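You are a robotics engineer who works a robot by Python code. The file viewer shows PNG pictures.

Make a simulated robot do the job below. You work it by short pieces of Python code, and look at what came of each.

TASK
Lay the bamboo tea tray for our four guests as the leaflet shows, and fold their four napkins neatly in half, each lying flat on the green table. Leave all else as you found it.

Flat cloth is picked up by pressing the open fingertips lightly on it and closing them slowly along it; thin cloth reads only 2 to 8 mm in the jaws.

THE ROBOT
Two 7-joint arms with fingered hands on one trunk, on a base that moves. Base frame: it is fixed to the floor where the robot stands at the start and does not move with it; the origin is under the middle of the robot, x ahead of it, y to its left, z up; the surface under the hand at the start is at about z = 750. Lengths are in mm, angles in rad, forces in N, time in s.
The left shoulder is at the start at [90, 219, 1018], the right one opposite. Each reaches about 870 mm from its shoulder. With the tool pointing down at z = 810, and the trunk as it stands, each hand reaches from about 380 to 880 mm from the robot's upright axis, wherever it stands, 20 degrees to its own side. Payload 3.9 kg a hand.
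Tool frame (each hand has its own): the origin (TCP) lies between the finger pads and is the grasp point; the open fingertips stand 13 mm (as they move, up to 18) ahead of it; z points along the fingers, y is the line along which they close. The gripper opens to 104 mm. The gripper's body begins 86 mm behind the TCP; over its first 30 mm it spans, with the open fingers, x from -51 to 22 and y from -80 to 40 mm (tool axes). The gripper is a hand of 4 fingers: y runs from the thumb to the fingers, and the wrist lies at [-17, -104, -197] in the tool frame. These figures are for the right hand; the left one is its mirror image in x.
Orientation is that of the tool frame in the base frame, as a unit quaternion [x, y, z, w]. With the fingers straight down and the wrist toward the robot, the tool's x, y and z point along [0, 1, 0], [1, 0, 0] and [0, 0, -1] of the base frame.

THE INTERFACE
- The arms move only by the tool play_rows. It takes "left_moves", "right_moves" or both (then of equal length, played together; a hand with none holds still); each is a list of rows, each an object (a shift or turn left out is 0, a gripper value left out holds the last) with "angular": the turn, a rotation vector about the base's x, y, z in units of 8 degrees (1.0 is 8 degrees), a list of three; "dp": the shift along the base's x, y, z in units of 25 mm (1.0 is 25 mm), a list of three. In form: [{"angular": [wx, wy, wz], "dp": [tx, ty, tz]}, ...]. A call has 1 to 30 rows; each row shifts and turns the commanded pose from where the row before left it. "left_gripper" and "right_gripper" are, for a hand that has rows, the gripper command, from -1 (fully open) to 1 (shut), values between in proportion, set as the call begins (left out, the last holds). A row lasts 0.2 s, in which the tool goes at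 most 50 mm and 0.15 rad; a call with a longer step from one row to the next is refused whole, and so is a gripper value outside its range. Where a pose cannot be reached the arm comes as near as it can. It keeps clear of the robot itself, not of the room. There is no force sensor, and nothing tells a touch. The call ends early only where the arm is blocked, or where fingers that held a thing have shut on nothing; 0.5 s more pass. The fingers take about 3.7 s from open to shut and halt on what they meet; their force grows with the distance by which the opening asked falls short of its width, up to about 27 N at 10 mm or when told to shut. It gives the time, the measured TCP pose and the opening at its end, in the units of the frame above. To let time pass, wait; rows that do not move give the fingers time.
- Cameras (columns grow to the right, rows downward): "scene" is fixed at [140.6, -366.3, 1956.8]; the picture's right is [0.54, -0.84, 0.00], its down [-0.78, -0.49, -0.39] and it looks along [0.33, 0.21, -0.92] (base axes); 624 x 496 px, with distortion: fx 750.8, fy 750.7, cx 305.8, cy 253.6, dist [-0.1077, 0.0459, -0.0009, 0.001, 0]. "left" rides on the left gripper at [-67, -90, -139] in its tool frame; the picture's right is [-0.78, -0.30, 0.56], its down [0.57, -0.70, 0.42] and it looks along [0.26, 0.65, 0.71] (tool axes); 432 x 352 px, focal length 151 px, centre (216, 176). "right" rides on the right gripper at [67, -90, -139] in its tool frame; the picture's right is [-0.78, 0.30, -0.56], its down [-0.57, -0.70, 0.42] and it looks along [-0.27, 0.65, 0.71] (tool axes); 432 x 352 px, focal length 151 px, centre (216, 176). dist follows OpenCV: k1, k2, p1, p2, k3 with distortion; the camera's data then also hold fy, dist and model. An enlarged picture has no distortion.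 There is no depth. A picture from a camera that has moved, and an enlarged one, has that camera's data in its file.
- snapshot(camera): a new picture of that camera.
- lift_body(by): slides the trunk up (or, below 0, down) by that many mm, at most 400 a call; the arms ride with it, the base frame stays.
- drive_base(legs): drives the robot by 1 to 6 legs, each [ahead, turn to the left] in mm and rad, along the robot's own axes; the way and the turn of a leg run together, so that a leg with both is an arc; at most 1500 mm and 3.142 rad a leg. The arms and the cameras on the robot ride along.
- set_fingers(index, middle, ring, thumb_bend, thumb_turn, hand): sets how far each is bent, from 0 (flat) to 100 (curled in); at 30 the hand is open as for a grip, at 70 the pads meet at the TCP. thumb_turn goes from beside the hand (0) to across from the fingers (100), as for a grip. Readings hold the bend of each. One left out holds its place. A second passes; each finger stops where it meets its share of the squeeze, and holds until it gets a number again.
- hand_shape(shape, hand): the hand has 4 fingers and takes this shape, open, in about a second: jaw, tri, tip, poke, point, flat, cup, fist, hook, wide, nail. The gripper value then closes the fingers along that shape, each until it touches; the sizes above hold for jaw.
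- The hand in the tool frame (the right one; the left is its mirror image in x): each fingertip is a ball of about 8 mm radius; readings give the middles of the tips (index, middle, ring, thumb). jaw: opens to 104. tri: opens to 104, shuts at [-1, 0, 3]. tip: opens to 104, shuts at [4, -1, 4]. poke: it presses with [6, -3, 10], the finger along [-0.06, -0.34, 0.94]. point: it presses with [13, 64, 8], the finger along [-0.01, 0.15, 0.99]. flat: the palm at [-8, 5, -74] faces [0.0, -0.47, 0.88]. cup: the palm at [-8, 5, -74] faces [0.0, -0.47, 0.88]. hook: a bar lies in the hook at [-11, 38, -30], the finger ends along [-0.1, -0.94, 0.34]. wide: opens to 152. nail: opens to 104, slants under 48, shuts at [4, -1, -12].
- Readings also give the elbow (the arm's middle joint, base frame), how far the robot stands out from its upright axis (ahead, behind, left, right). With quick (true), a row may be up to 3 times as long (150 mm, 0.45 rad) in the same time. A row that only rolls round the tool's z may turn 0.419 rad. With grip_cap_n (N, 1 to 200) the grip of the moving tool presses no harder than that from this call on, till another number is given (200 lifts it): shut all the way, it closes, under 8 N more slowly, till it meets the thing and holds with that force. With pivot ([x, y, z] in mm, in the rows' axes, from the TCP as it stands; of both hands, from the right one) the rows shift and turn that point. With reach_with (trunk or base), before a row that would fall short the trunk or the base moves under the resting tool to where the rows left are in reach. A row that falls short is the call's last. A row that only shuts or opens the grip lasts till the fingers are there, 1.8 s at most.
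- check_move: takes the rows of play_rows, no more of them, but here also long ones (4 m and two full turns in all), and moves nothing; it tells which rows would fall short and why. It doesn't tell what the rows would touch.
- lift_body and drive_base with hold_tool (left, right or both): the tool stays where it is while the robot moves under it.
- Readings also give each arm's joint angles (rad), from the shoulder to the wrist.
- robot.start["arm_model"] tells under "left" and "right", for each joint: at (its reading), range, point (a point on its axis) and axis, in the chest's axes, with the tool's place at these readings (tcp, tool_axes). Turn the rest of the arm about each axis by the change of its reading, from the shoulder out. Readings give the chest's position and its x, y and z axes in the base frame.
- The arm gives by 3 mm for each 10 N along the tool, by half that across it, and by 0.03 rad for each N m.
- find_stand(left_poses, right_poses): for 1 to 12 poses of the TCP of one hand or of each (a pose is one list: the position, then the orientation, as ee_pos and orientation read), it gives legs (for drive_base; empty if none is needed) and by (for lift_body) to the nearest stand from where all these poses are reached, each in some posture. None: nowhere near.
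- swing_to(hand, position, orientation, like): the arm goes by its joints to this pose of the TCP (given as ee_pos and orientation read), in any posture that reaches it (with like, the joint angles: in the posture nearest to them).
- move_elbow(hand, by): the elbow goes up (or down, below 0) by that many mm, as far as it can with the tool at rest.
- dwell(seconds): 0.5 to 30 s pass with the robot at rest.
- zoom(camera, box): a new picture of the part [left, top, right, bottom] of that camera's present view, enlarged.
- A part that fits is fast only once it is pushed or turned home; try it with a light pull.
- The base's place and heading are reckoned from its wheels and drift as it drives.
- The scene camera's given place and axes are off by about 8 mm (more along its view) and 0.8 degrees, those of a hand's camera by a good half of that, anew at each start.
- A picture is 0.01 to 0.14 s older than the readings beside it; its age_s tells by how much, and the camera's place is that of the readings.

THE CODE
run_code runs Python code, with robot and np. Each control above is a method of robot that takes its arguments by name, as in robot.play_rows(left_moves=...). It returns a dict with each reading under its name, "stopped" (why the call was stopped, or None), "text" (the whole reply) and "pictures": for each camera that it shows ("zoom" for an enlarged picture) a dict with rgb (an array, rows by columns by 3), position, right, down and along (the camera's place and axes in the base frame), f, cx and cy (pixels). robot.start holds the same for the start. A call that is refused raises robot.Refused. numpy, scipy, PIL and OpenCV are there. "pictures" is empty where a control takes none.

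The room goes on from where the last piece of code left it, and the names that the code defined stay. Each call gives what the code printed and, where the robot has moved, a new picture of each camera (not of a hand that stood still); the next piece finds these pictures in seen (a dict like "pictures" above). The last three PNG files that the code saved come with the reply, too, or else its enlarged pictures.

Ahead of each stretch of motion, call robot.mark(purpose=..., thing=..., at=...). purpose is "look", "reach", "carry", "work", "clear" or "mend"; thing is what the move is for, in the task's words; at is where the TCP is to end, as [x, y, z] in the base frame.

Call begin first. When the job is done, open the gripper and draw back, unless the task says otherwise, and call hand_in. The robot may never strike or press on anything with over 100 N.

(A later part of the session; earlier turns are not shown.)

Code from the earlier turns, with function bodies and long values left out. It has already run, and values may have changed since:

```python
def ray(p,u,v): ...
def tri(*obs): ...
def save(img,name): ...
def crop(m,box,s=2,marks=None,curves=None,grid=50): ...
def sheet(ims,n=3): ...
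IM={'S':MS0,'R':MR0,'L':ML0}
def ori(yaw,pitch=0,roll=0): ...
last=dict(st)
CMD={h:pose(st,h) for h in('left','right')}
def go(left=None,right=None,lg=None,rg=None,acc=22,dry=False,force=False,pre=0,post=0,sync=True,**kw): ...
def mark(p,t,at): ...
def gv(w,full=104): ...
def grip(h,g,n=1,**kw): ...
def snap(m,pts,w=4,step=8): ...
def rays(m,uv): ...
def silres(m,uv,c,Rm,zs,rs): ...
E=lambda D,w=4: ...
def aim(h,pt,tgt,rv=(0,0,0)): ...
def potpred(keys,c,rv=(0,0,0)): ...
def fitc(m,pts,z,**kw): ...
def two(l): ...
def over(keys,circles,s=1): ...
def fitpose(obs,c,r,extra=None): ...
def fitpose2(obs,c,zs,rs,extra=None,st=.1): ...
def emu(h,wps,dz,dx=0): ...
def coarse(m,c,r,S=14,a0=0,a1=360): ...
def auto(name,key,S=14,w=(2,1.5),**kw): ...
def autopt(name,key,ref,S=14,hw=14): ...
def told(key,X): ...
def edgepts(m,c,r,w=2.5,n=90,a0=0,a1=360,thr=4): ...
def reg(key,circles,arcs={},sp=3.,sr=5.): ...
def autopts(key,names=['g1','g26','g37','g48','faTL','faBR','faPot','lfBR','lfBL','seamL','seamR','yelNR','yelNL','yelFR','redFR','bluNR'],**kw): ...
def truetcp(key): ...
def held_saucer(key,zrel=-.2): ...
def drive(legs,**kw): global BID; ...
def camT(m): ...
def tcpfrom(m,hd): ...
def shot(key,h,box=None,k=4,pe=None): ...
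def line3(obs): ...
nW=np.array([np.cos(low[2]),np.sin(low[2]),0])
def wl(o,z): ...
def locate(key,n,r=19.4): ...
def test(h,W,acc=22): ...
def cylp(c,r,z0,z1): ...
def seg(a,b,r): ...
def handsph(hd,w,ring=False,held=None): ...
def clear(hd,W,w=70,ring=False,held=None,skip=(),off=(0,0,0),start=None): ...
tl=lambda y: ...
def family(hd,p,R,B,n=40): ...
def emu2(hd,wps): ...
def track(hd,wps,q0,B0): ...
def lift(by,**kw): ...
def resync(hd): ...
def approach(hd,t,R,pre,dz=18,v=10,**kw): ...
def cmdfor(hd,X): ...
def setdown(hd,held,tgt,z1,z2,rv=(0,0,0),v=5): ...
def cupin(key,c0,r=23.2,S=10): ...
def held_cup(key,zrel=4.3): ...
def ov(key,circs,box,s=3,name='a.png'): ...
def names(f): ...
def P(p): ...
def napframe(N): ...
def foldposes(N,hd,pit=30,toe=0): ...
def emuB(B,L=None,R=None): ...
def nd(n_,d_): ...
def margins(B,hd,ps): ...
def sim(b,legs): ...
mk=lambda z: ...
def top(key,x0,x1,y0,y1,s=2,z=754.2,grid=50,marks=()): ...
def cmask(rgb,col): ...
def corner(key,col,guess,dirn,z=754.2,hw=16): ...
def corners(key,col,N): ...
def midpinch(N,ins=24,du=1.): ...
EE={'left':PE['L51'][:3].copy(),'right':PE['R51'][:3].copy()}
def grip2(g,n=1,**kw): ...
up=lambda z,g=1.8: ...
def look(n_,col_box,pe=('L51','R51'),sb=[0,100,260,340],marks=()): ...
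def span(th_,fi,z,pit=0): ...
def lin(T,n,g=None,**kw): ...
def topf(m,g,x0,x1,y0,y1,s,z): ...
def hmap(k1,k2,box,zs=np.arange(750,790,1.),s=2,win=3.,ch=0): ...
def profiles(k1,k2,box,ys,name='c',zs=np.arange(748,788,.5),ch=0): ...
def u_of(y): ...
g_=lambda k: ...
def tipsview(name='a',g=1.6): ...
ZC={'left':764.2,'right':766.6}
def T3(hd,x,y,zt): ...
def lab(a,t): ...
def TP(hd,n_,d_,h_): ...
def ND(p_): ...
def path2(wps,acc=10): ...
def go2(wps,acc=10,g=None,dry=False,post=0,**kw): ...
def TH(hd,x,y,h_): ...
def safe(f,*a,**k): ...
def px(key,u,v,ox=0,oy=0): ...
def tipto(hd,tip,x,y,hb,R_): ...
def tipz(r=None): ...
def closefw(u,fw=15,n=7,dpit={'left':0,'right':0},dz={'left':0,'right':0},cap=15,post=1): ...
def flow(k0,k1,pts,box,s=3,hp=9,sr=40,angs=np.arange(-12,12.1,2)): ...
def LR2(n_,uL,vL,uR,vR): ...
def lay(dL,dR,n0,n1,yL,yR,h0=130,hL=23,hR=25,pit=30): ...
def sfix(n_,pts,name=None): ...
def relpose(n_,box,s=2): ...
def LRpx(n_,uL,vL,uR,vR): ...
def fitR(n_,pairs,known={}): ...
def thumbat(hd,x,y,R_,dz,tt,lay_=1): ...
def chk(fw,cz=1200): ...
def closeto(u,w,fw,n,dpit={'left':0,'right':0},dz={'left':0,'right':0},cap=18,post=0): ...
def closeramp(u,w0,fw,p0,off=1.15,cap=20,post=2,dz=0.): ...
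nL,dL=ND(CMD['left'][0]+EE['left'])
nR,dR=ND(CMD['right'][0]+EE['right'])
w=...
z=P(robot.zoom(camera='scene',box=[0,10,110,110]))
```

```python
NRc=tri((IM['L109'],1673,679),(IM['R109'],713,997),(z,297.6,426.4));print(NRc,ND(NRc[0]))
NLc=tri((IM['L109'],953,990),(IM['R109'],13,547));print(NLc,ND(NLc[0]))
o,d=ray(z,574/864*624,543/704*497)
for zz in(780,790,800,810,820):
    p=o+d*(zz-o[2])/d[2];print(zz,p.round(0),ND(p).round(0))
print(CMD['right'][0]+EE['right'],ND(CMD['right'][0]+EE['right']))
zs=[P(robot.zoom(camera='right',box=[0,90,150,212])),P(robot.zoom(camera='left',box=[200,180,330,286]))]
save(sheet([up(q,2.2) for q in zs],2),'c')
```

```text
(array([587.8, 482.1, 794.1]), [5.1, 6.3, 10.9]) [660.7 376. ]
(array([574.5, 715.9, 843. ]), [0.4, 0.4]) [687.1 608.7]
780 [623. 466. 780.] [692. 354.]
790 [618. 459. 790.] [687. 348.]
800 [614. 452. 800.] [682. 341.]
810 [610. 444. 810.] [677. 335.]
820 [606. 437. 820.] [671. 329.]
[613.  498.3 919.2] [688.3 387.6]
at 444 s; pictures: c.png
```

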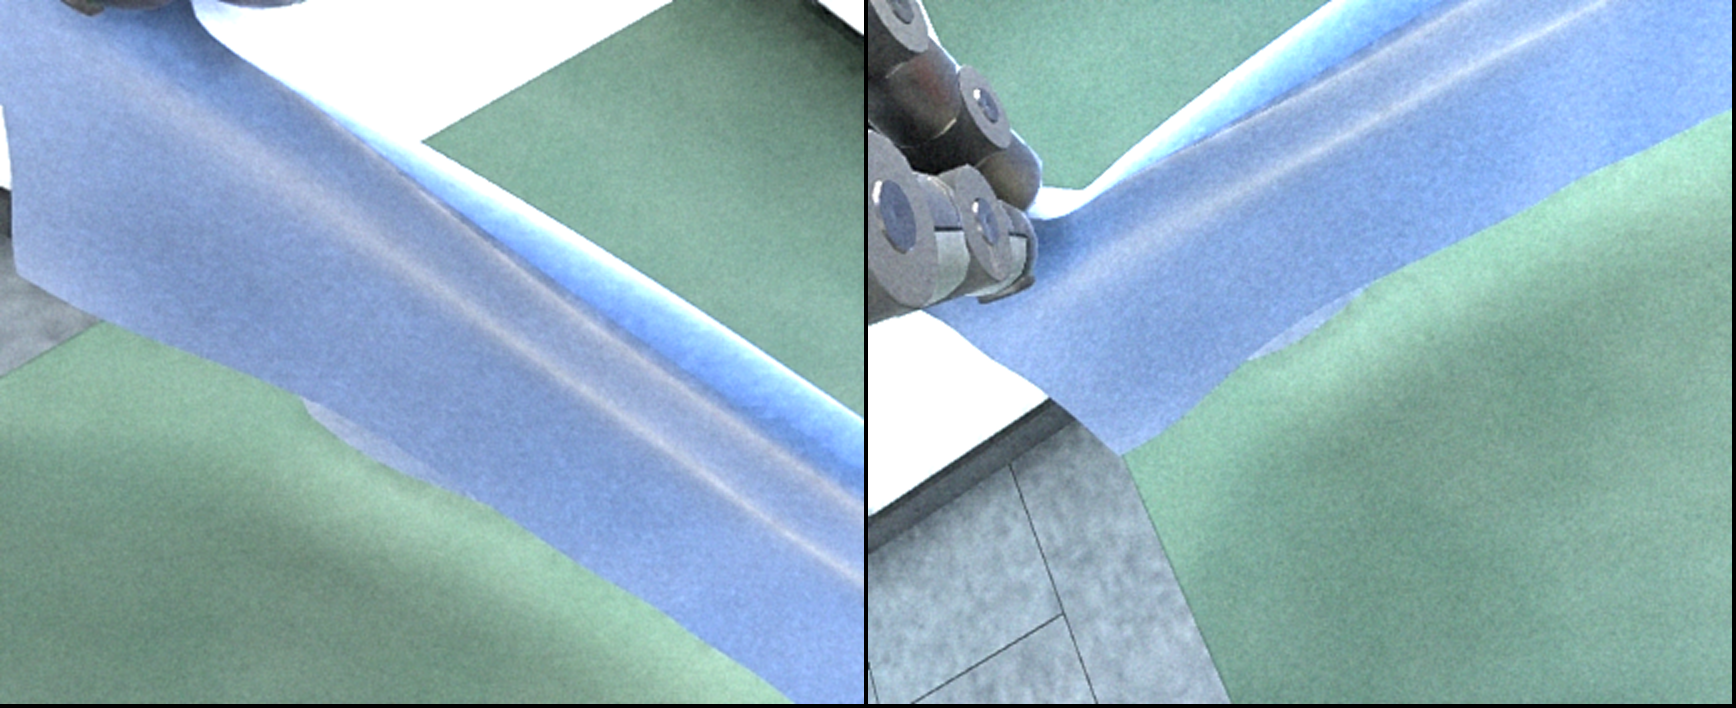

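```python
print(tri((IM['L109'],1673,679),(IM['R109'],713,997)))
save(sheet([crop(IM['L109'],[1500,500,1728,750],3.,grid=50),crop(IM['R109'],[600,850,850,1100],3.,grid=50),crop(IM['L109'],[800,850,1150,1050],2.4,grid=50),crop(IM['R109'],[0,350,350,700],2.2,grid=50)],2),'c')
```

```text
(array([597.2, 474.6, 779.3]), [0.4, 0.4])
at 444 s; pictures: c.png
```

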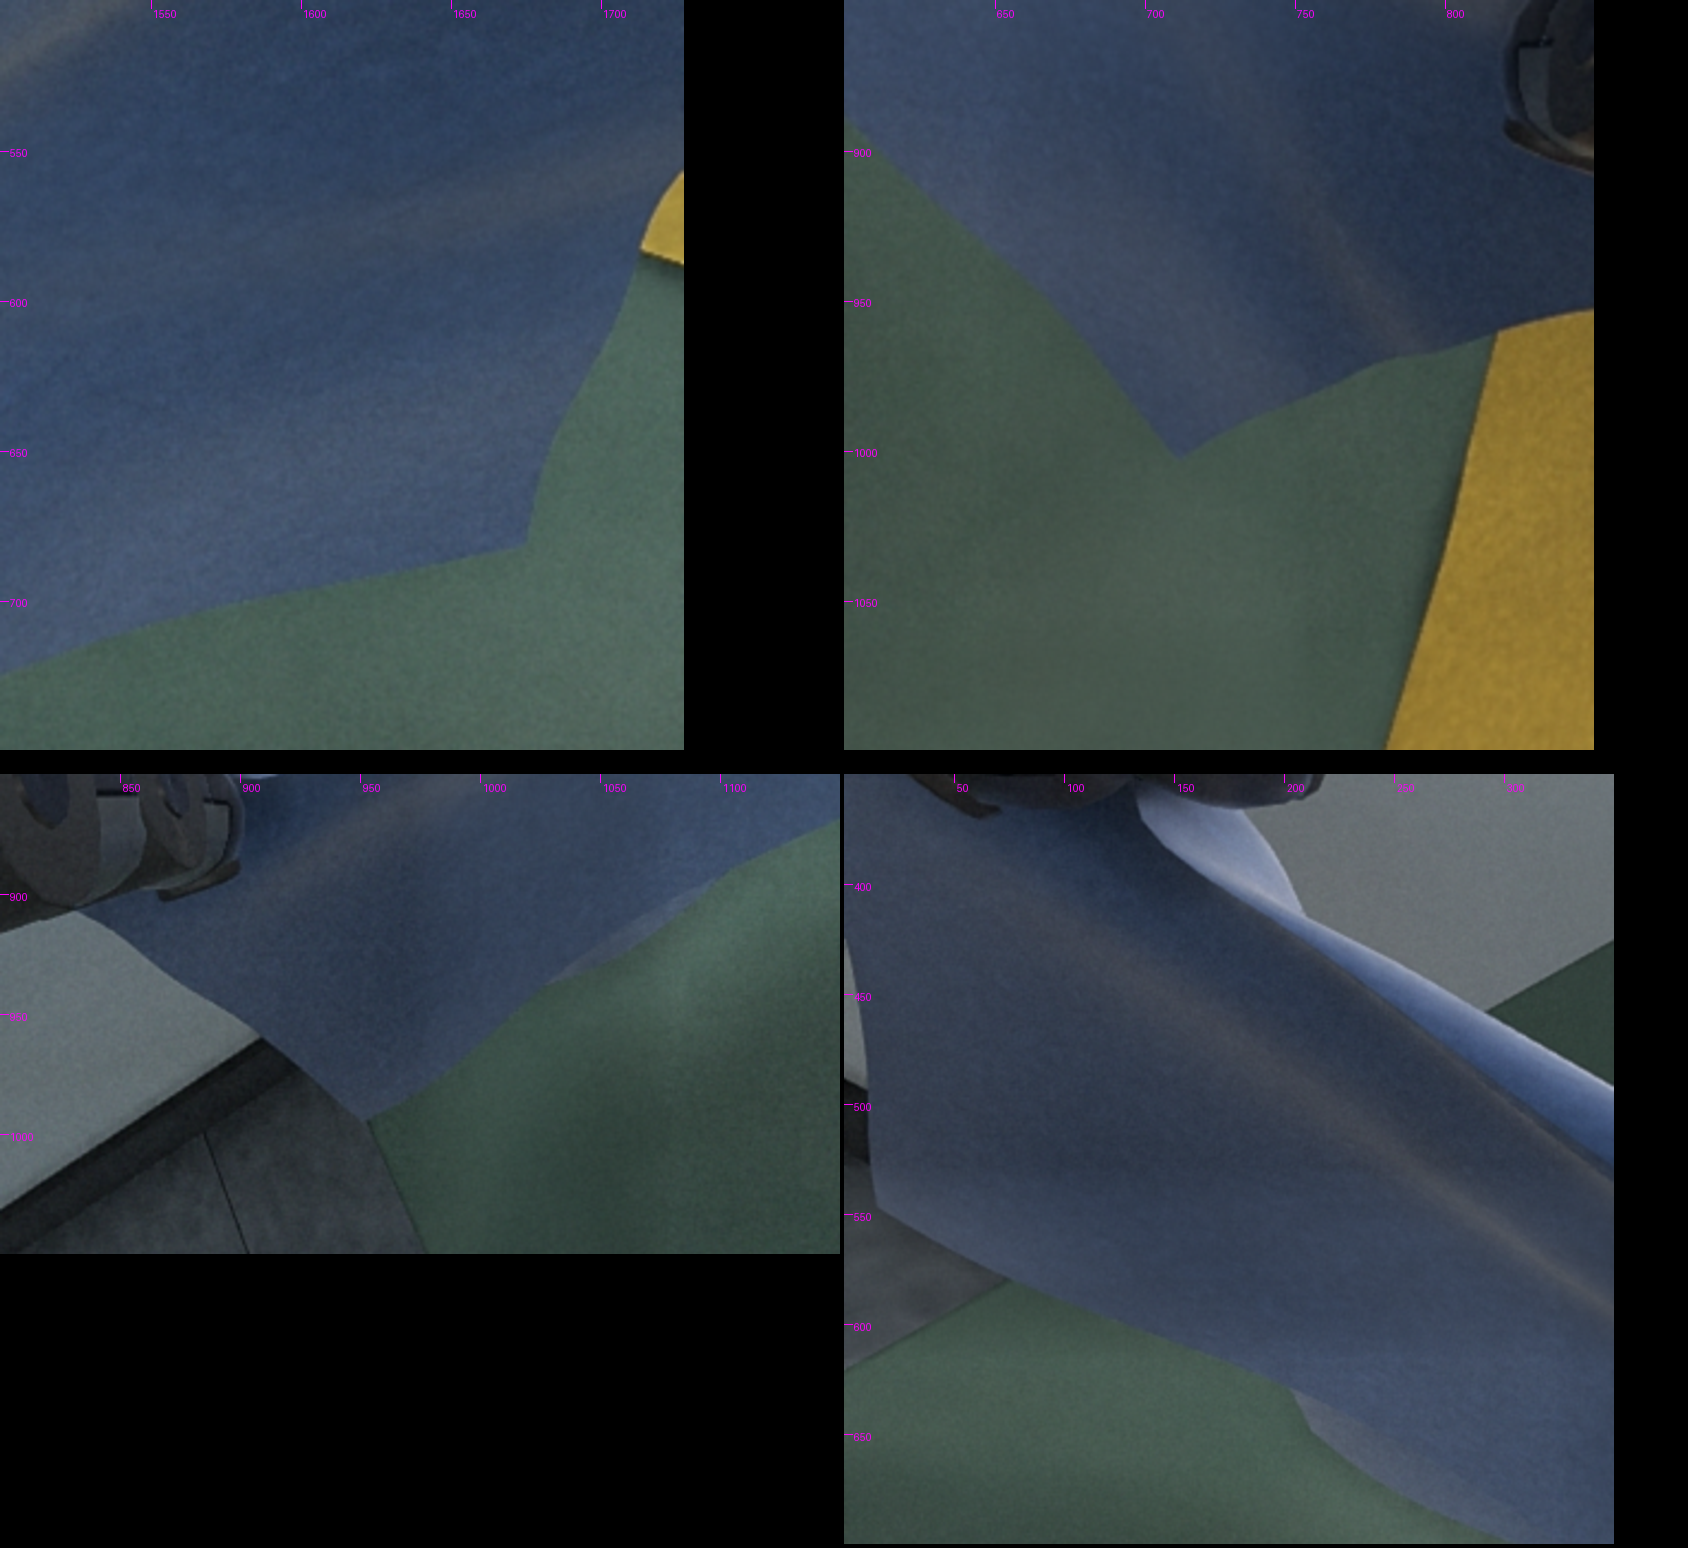

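```python
def layaway(dL,dR,n0,n1,yL,yR,pit=-18,hE=21,h0=138):
    f=lambda a:n0+(n1-n0)*a
    return [(TP('left',f(0),dL,h0),ori(yL,-2),TP('right',f(0),dR,h0),ori(yR,-2),14,10),
            (TP('left',f(.36),dL,104),ori(yL,pit*.4),TP('right',f(.36),dR,104),ori(yR,pit*.4),14,12),
            (TP('left',f(.75),dL,54),ori(yL,pit*.8),TP('right',f(.75),dR,54),ori(yR,pit*.8),12,12),
            (TP('left',f(1),dL,hE),ori(yL,pit),TP('right',f(1),dR,hE),ori(yR,pit),9,0)]
for n1 in (800,820):
  for pit in(0,-10,-18,-25):
    print(n1,pit,end=' ');go2(layaway(580,385,n1-110,n1,11,11,pit),dry=True)
```

```text
800 0 17 rows; hand distance 194.9..195.4 
800 -10 17 rows; hand distance 194.9..195.4 right hand would fall short: row 16, 17 (row 16: the arm is stretched; short by 8.0 mm and 0.0 rad; the last pose is in reach with the trunk moved by -50.0 mm; with reach_with the robot looks for a place from which the rows are in reach)
800 -18 17 rows; hand distance 194.9..195.4 right hand would fall short: row 14, 15, 16, 17 (row 14: the arm is stretched; short by 9.0 mm and 0.017 rad; the last pose is in reach with the trunk moved by -150.0 mm; with reach_with the robot looks for a place from which the rows are in reach)
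800 -25 17 rows; hand distance 194.9..195.4 right hand would fall short: row 12, 13, 14, 15, 16, 17 (row 12: the arm is stretched; short by 7.0 mm and 0.017 rad; no clear posture reaches the last pose from here; it does with the base 100.0 mm ahead and 0.0 to the left and the trunk moved by -150.0; with reach_with the robot looks for a place from which the rows are in reach)
820 0 18 rows; hand distance 194.9..195.4 right hand would fall short: row 18 (row 18: the arm is stretched; short by 5.0 mm and 0.0 rad; the last pose is in reach with the trunk moved by -50.0 mm; with reach_with the robot looks for a place from which the rows are in reach)
820 -10 18 rows; hand distance 194.9..195.4 right hand would fall short: row 15, 16, 17, 18 (row 15: the arm is stretched; short by 8.0 mm and 0.0 rad; the last pose is in reach with the trunk moved by -100.0 mm; with reach_with the robot looks for a place from which the rows are in reach)
820 -18 18 rows; hand distance 194.9..195.4 right hand would fall short: row 13, 14, 15, 16, 17, 18 (row 13: the arm is stretched; short by 9.0 mm and 0.017 rad; no clear posture reaches the last pose from here; it does with the base 100.0 mm ahead and 0.0 to the left and the trunk moved by -150.0; with reach_with the robot looks for a place from which the rows are in reach)
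820 -25 18 rows; hand distance 194.9..195.4 left hand would fall short: row 17, 18 (row 17: the arm is stretched; short by 9.0 mm and 0.017 rad; the last pose is in reach with the trunk moved by -100.0 mm; with reach_with the robot looks for a place from which the rows are in reach)
at 444 s; pictures: scene
```

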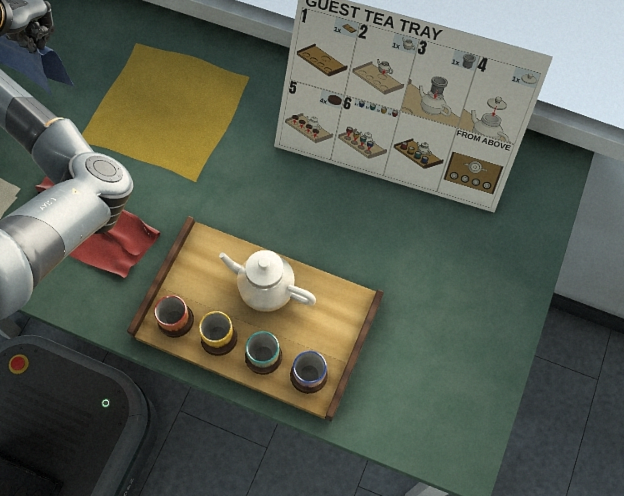

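```python
w=[(TP('left',655,580,160),ori(11,0),TP('right',655,385,160),ori(11,0),14,10)]+layaway(580,385,662,772,11,11,-10,hE=21,h0=136)
go2(w,dry=True)
mark('work','blue napkin',w[-1][0].tolist())
safe(go2,w)
look(110,(480,810,440,800),pe=('L92','R92'))
z=P(robot.zoom(camera='scene',box=[0,10,110,110]));save(up(z,2.2),'c')
```

```text
21 rows; hand distance 194.9..195.4 
21 rows; hand distance 194.9..195.4 
t=448.5 stopped=None
 left [673.1 705.9 772.7] yaw 11.0 err [ 0.5  0.3 -0.8] rot [-3. -4.  0.] gap 0.0 bend [ 71.  71. 100.  70. 100.] elbow [ 267.  754. 1082.] q [0.81, 0.84, -1.09, 1.28, 0.88, -0.87, 0.75]
 right [705.5 514.2 775.3] yaw 11.1 err [0.6 0.5 0.6] rot [-0. -1.  1.] gap 0.0 bend [ 70.  72. 100.  70. 100.] elbow [ 399.  246. 1074.] q [1.11, -0.06, -1.15, 0.6, 0.64, -0.99, 1.0] 
 base [47.4, 318.1, 0.172] chest [53.8, 318.7, 1201.2]
at 449 s; pictures: scene, right, left, a.png, b.png, c.png
```

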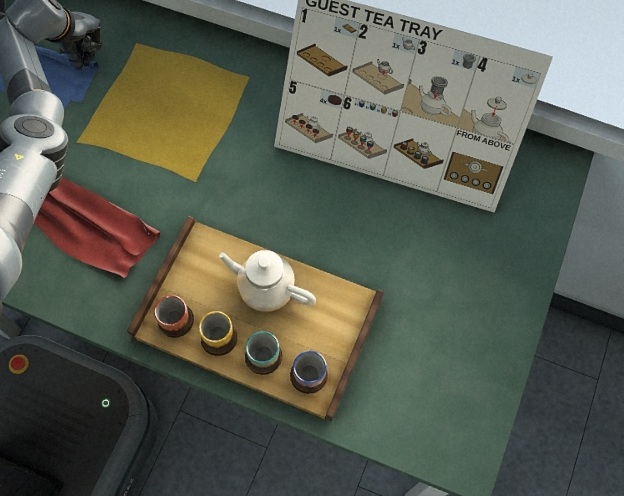

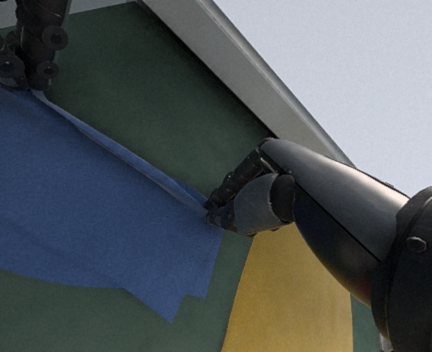

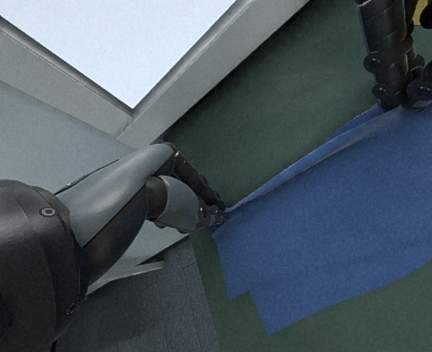

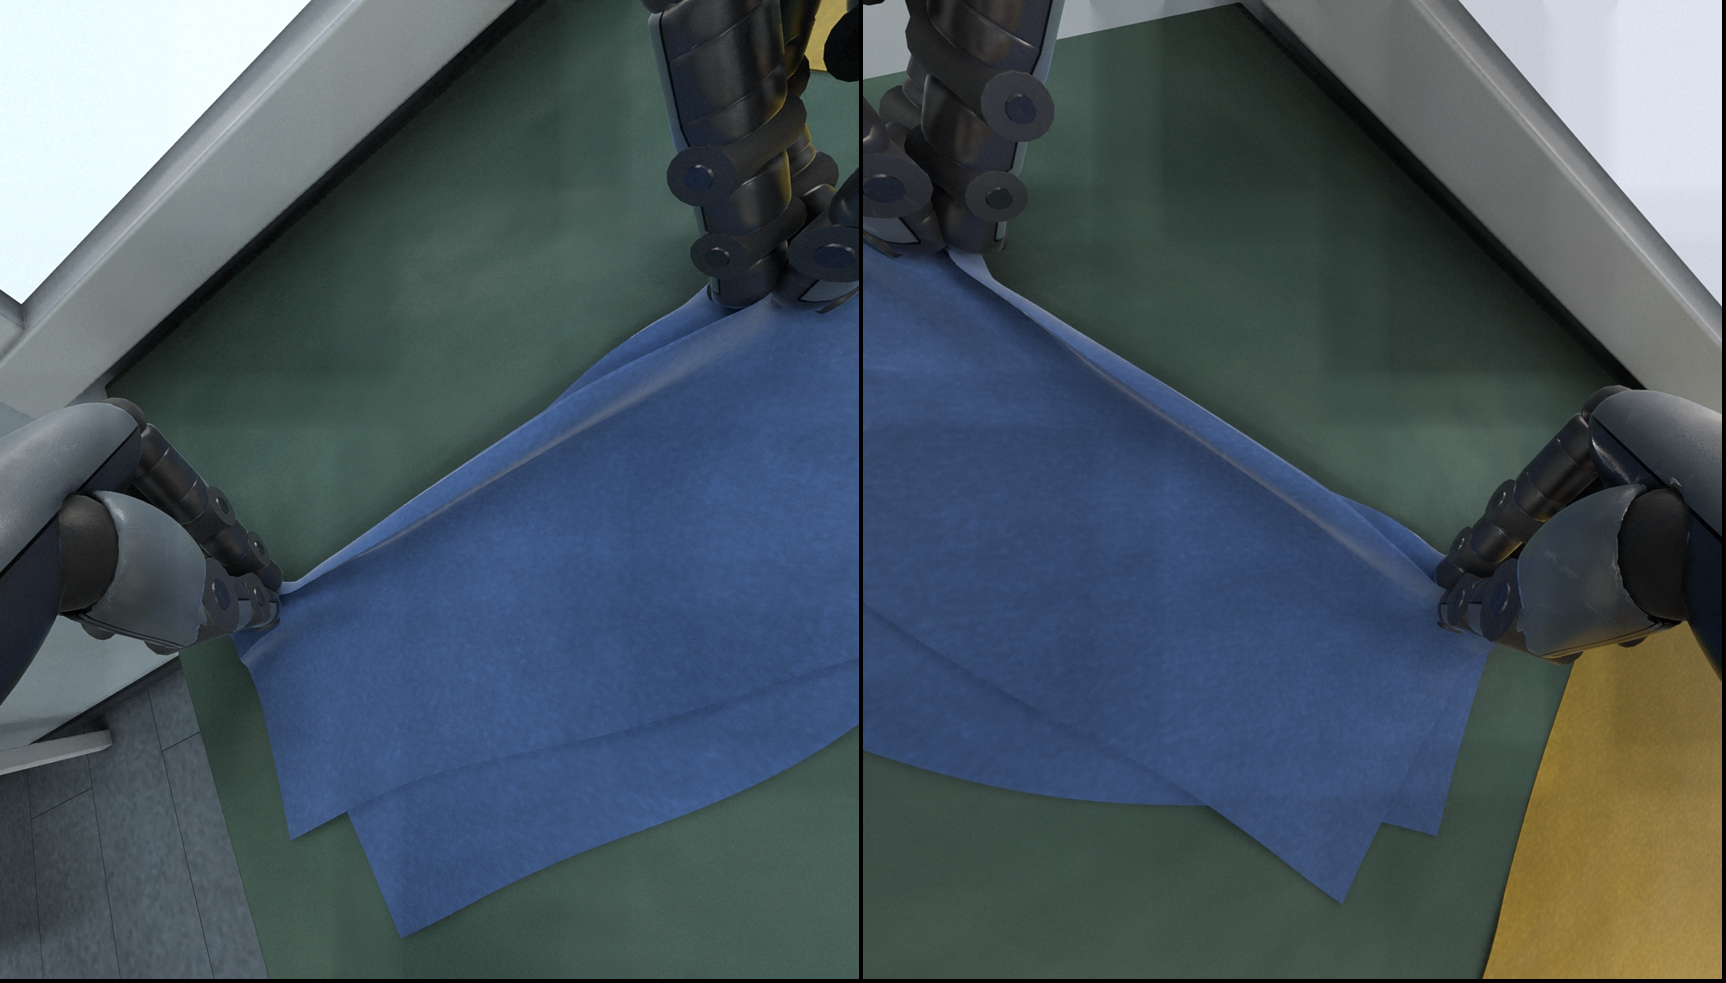

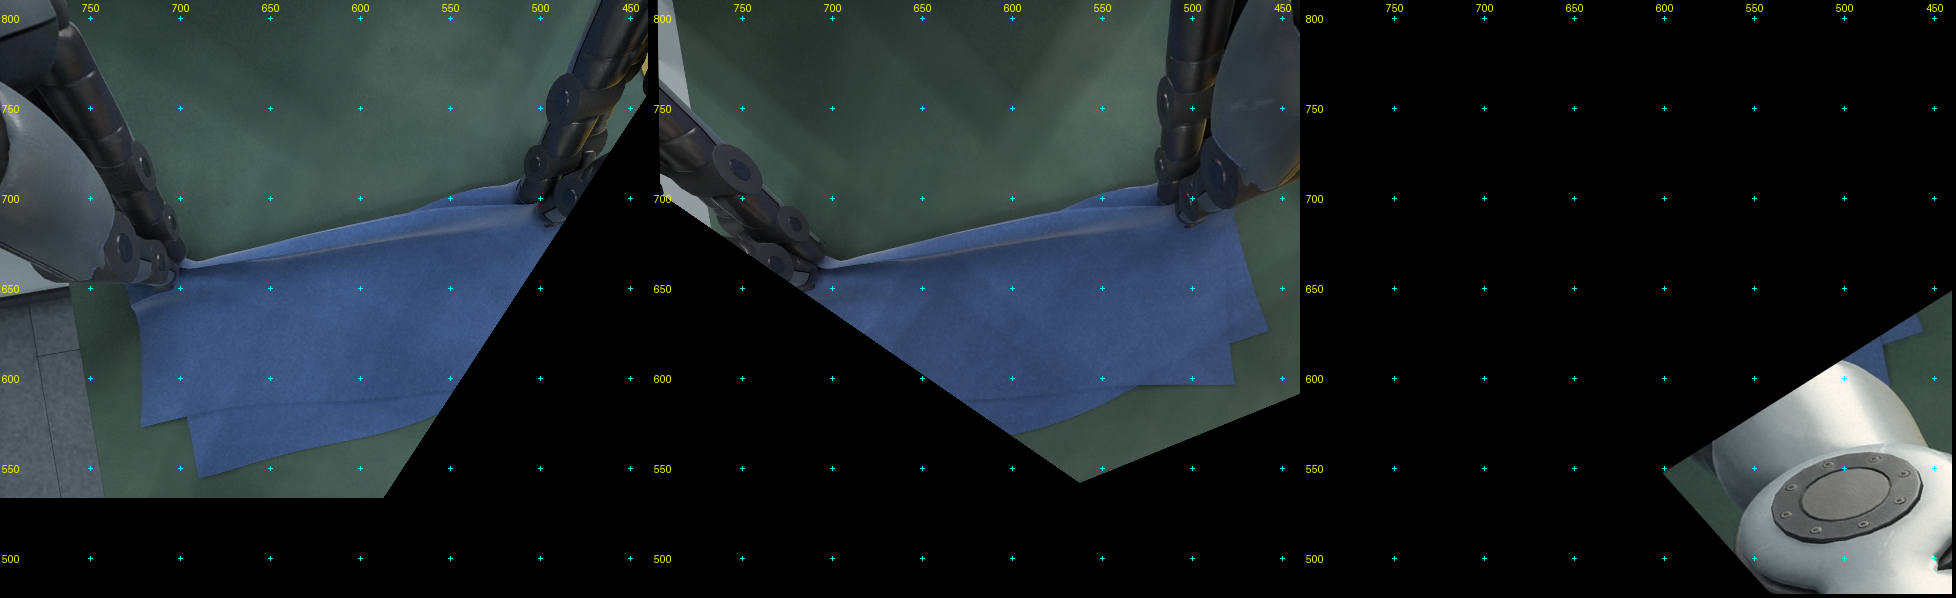

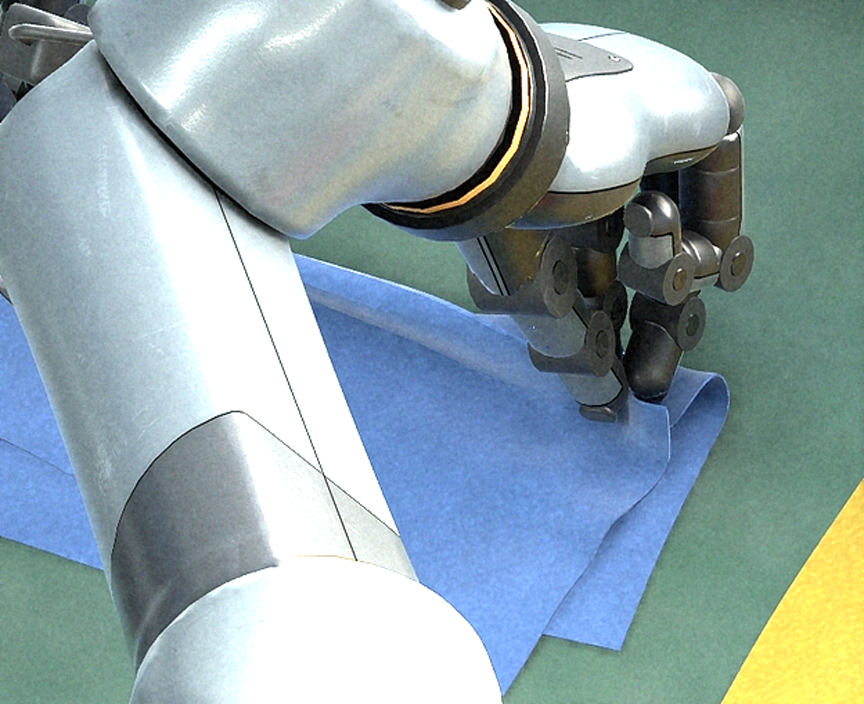

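```python
print(ZC)
tt=np.array([0,-50,2.])
RL=ori(16,3)
pth=thumbat('left',568,655,RL,22,tt,1);print(pth+EE['left'])
p0=CMD['left'][0]
mark('mend','blue napkin',pth.tolist())
go(left=[(p0+[0,0,6],ori(11,-8),3,0),(p0+[-4,-2,26],ori(12,-3),8,10),(pth,RL,12,0)],lg=gv(84),pre=3,post=1,dry=True)
```

```text
{'left': 764.2, 'right': 766.6}
[615.9 668.7 791.6]
17 rows: every row is in reach
at 449 s; pictures: scene
```

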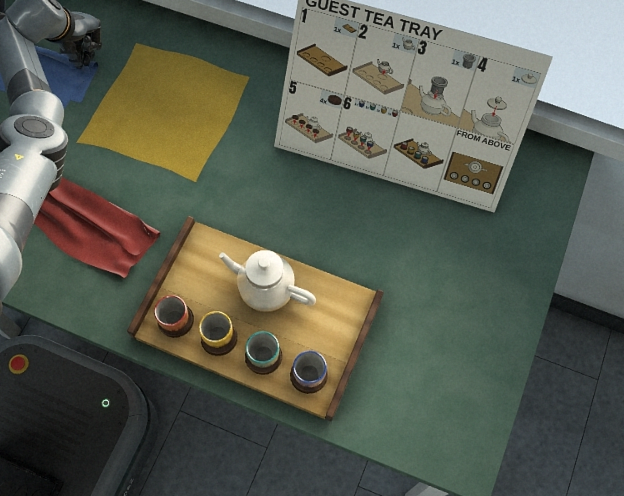

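```python
safe(lambda:go(left=[(p0+[0,0,6],ori(11,-8),3,0),(p0+[-4,-2,26],ori(12,-3),8,10),(pth,RL,12,0)],lg=gv(84),pre=3,post=1))
tipz()
look(111,(480,810,440,800),pe=('L92','R92'))
```

```text
17 rows
t=452.8 stopped=None
 left [625.8 673.5 788.6] yaw 16.1 err [ 0.3  1.2 -1.3] rot [ 4. -1.  2.] gap 83.9 bend [38. 38. 95. 38. 99.] elbow [ 197.  786. 1065.] q [0.56, 0.99, -1.02, 1.69, 0.34, -0.89, 1.24]
 right [705.4 513.9 775.4] yaw 11.1 err [0.5 0.2 0.7] rot [-0. -1.  1.] gap 0.0 bend [ 70.  72. 100.  70. 100.] elbow [ 399.  245. 1073.] q [1.11, -0.05, -1.15, 0.61, 0.64, -0.99, 1.01] 
 base [47.4, 318.1, 0.172] chest [53.8, 318.7, 1200.6]
left tips(index,middle,thumb) true [[666.9, 673.3, 788.8], [661.3, 694.4, 789.0], [567.6, 655.8, 784.6]]
right tips(index,middle,thumb) true [[697.7, 517.4, 770.9], [698.5, 499.0, 772.5], [686.6, 506.4, 773.0]]
at 454 s; pictures: scene, left, a.png, b.png
```

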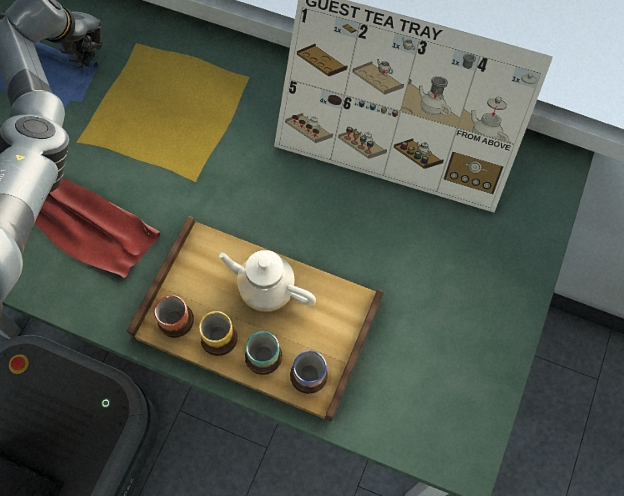

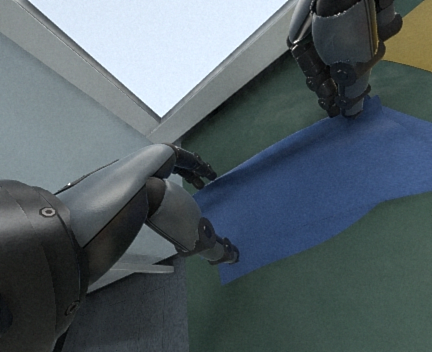

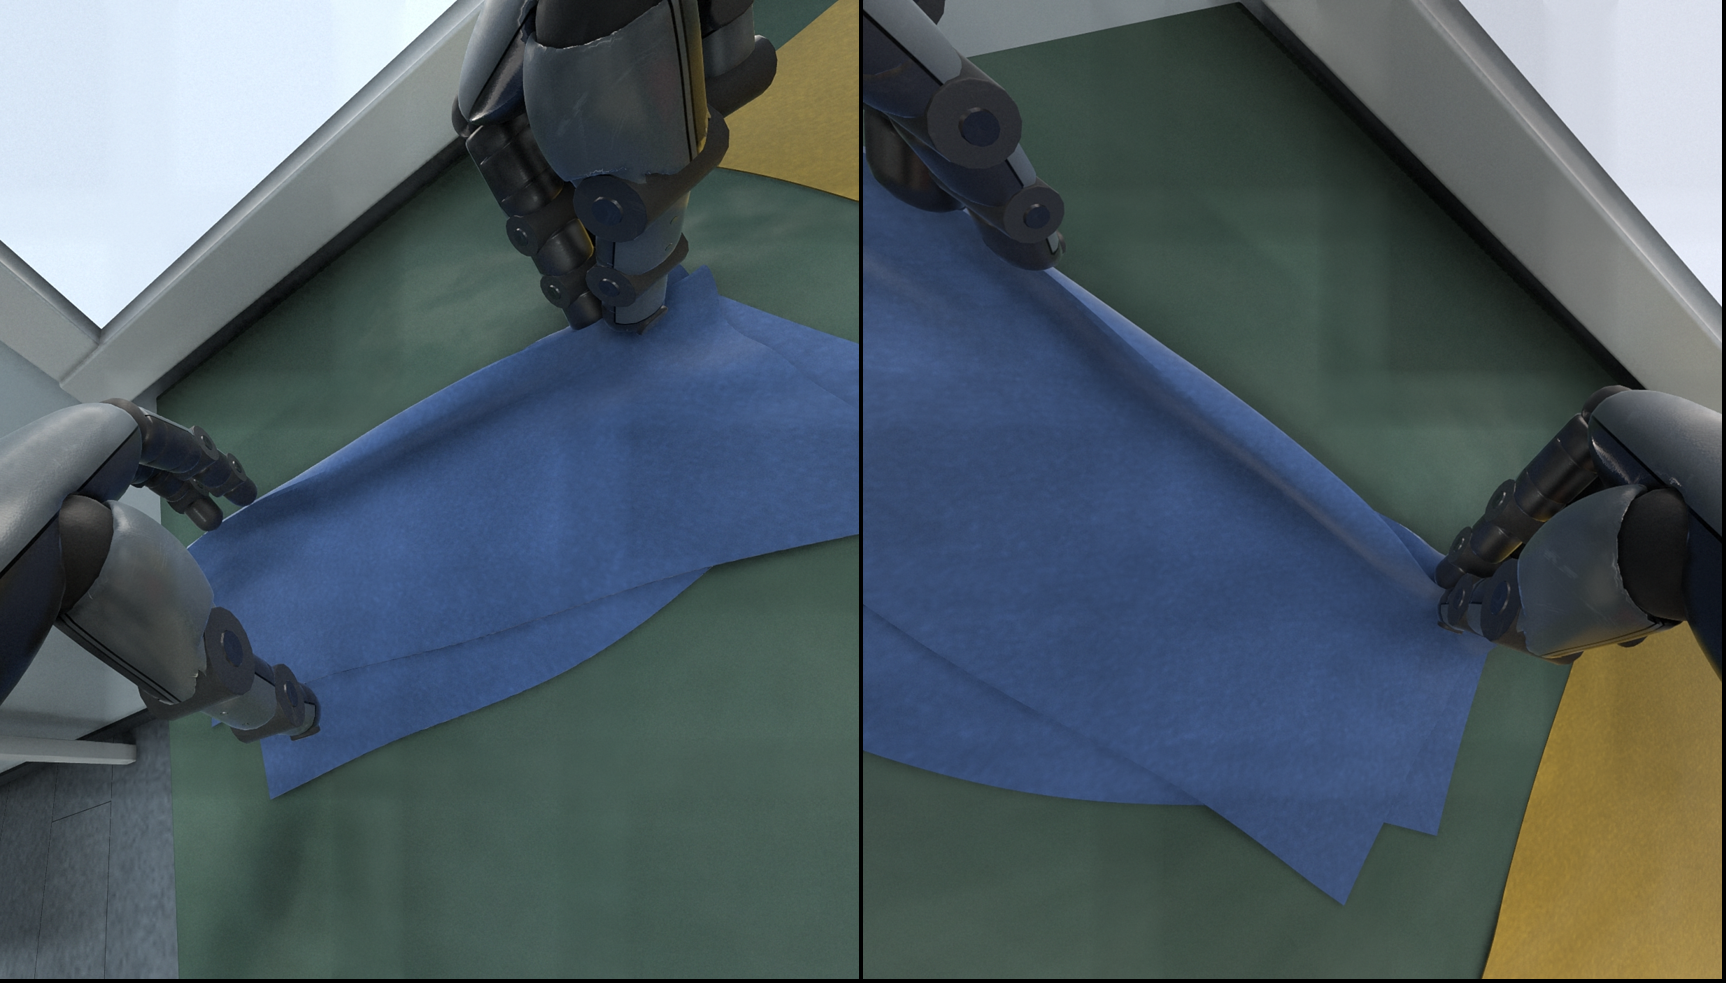

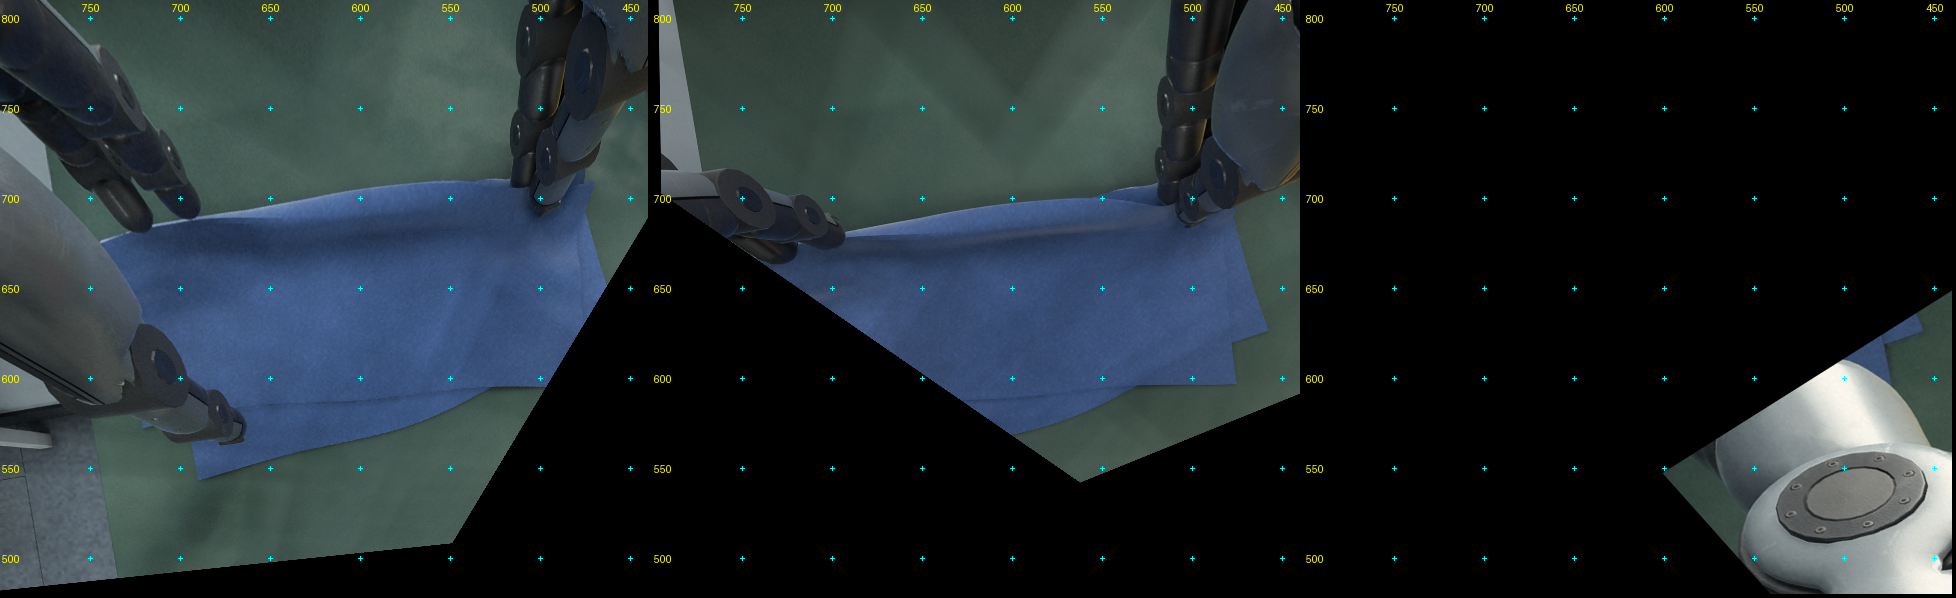

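```python
tt=np.array(last['left_fingertips'][3]);print(tt)
RL=ori(16,13)
p1=thumbat('left',568,655,RL,6,tt,1);p2=thumbat('left',568,655,RL,-2.4,tt,1)
mark('mend','blue napkin',p2.tolist())
safe(lambda:go(left=[(p1,RL,10,2),(p2,RL,4,0)]))
tipz()
pr=TH('right',729,499,20);go(right=[(pr,ori(14,2),6,0)],dry=True)
```

```text
[ -0.1 -50.8   3. ]
8 rows
t=455.5 stopped=None
 left [624.5 673.2 774.3] yaw 16.2 err [-0.  1. -1.] rot [ 1. -0.  3.] gap 83.9 bend [38. 38. 95. 38. 98.] elbow [ 172.  778. 1038.] q [0.42, 0.94, -0.98, 1.65, -0.02, -0.79, 1.42]
 right [705.5 513.9 775.3] yaw 11.1 err [0.6 0.2 0.6] rot [-0. -1.  1.] gap 0.0 bend [ 70.  72. 100.  70. 100.] elbow [ 399.  244. 1073.] q [1.11, -0.05, -1.15, 0.61, 0.64, -0.99, 1.01] 
 base [47.4, 318.1, 0.172] chest [53.8, 318.7, 1200.6]
left tips(index,middle,thumb) true [[665.1, 672.9, 783.1], [659.5, 694.0, 783.3], [568.0, 655.9, 761.7]]
right tips(index,middle,thumb) true [[697.8, 517.4, 770.8], [698.6, 499.0, 772.4], [686.7, 506.4, 772.9]]
12 rows: every row is in reach
at 455 s; pictures: scene, left
```

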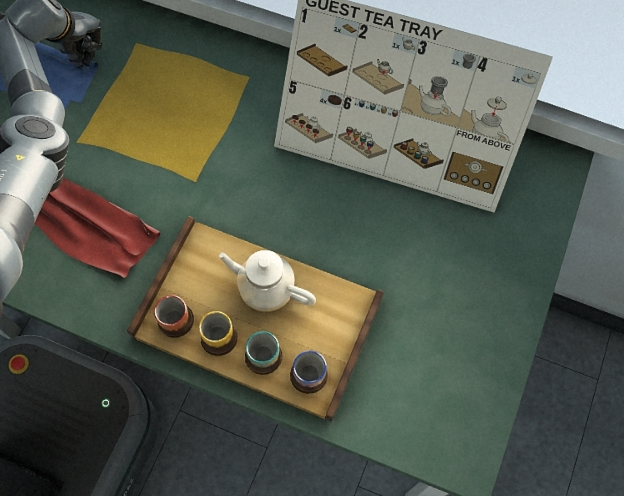

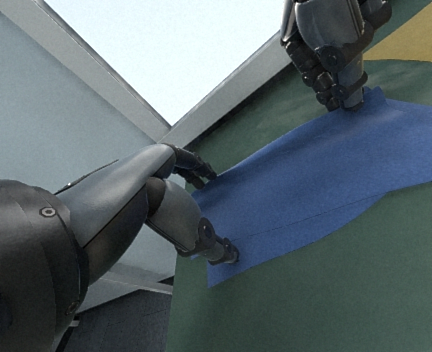

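```python
safe(lin,{'left':(CMD['left'][0]+[0,0,-1.3],None)},1)
mark('mend','blue napkin',pr.tolist())
safe(lambda:go(right=[(pr,ori(14,2),6,0)]))
tipz()
look(112,(480,810,420,780),pe=('L92','R92'))
z=P(robot.zoom(camera='scene',box=[10,10,120,110]));save(up(z,2.2),'c')
```

```text
t=455.8 stopped=None
 left [624.6 673.2 774.1] yaw 16.2 err [0.1 1.  0.1] rot [-2.  2.  3.] gap 83.9 bend [38. 38. 95. 38. 98.] elbow [ 172.  778. 1038.] q [0.42, 0.94, -0.98, 1.65, -0.02, -0.79, 1.42]
 right [705.4 513.8 775.5] yaw 11.1 err [0.5 0.1 0.8] rot [ 0. -4.  1.] gap 0.0 bend [ 70.  72. 100.  70. 100.] elbow [ 399.  244. 1073.] q [1.11, -0.05, -1.15, 0.61, 0.64, -0.99, 1.01] 
 base [47.4, 318.1, 0.172] chest [53.7, 318.5, 1200.6]
left [[-10.8, 49.5, 4.2], [11.0, 50.0, 4.1], [30.6, -6.5, -54.1], [-0.1, -50.8, 3.0]]
12 rows
t=458.6 stopped=None
 left [624.6 673.4 774.1] yaw 16.2 err [0.1 1.2 0.1] rot [-3.  5.  3.] gap 84.5 bend [38. 38. 95. 38. 98.] elbow [ 172.  778. 1038.] q [0.42, 0.94, -0.98, 1.65, -0.01, -0.79, 1.41]
 right [738.6 502.4 774. ] yaw 14.2 err [ 0.6 -0.5  0.3] rot [ 0. -1.  4.] gap 0.0 bend [ 70.  72. 100.  70. 100.] elbow [ 408.  209. 1060.] q [1.05, 0.07, -1.28, 0.74, 0.46, -0.83, 1.18] 
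 base [47.4, 318.1, 0.172] chest [53.5, 318.7, 1200.6]
left tips(index,middle,thumb) true [[665.3, 673.2, 782.6], [659.6, 694.2, 782.8], [568.1, 656.1, 761.7]]
right tips(index,middle,thumb) true [[729.6, 506.1, 770.1], [732.9, 487.8, 771.2], [720.8, 494.6, 769.5]]
at 459 s; pictures: scene, right, a.png, b.png, c.png
```

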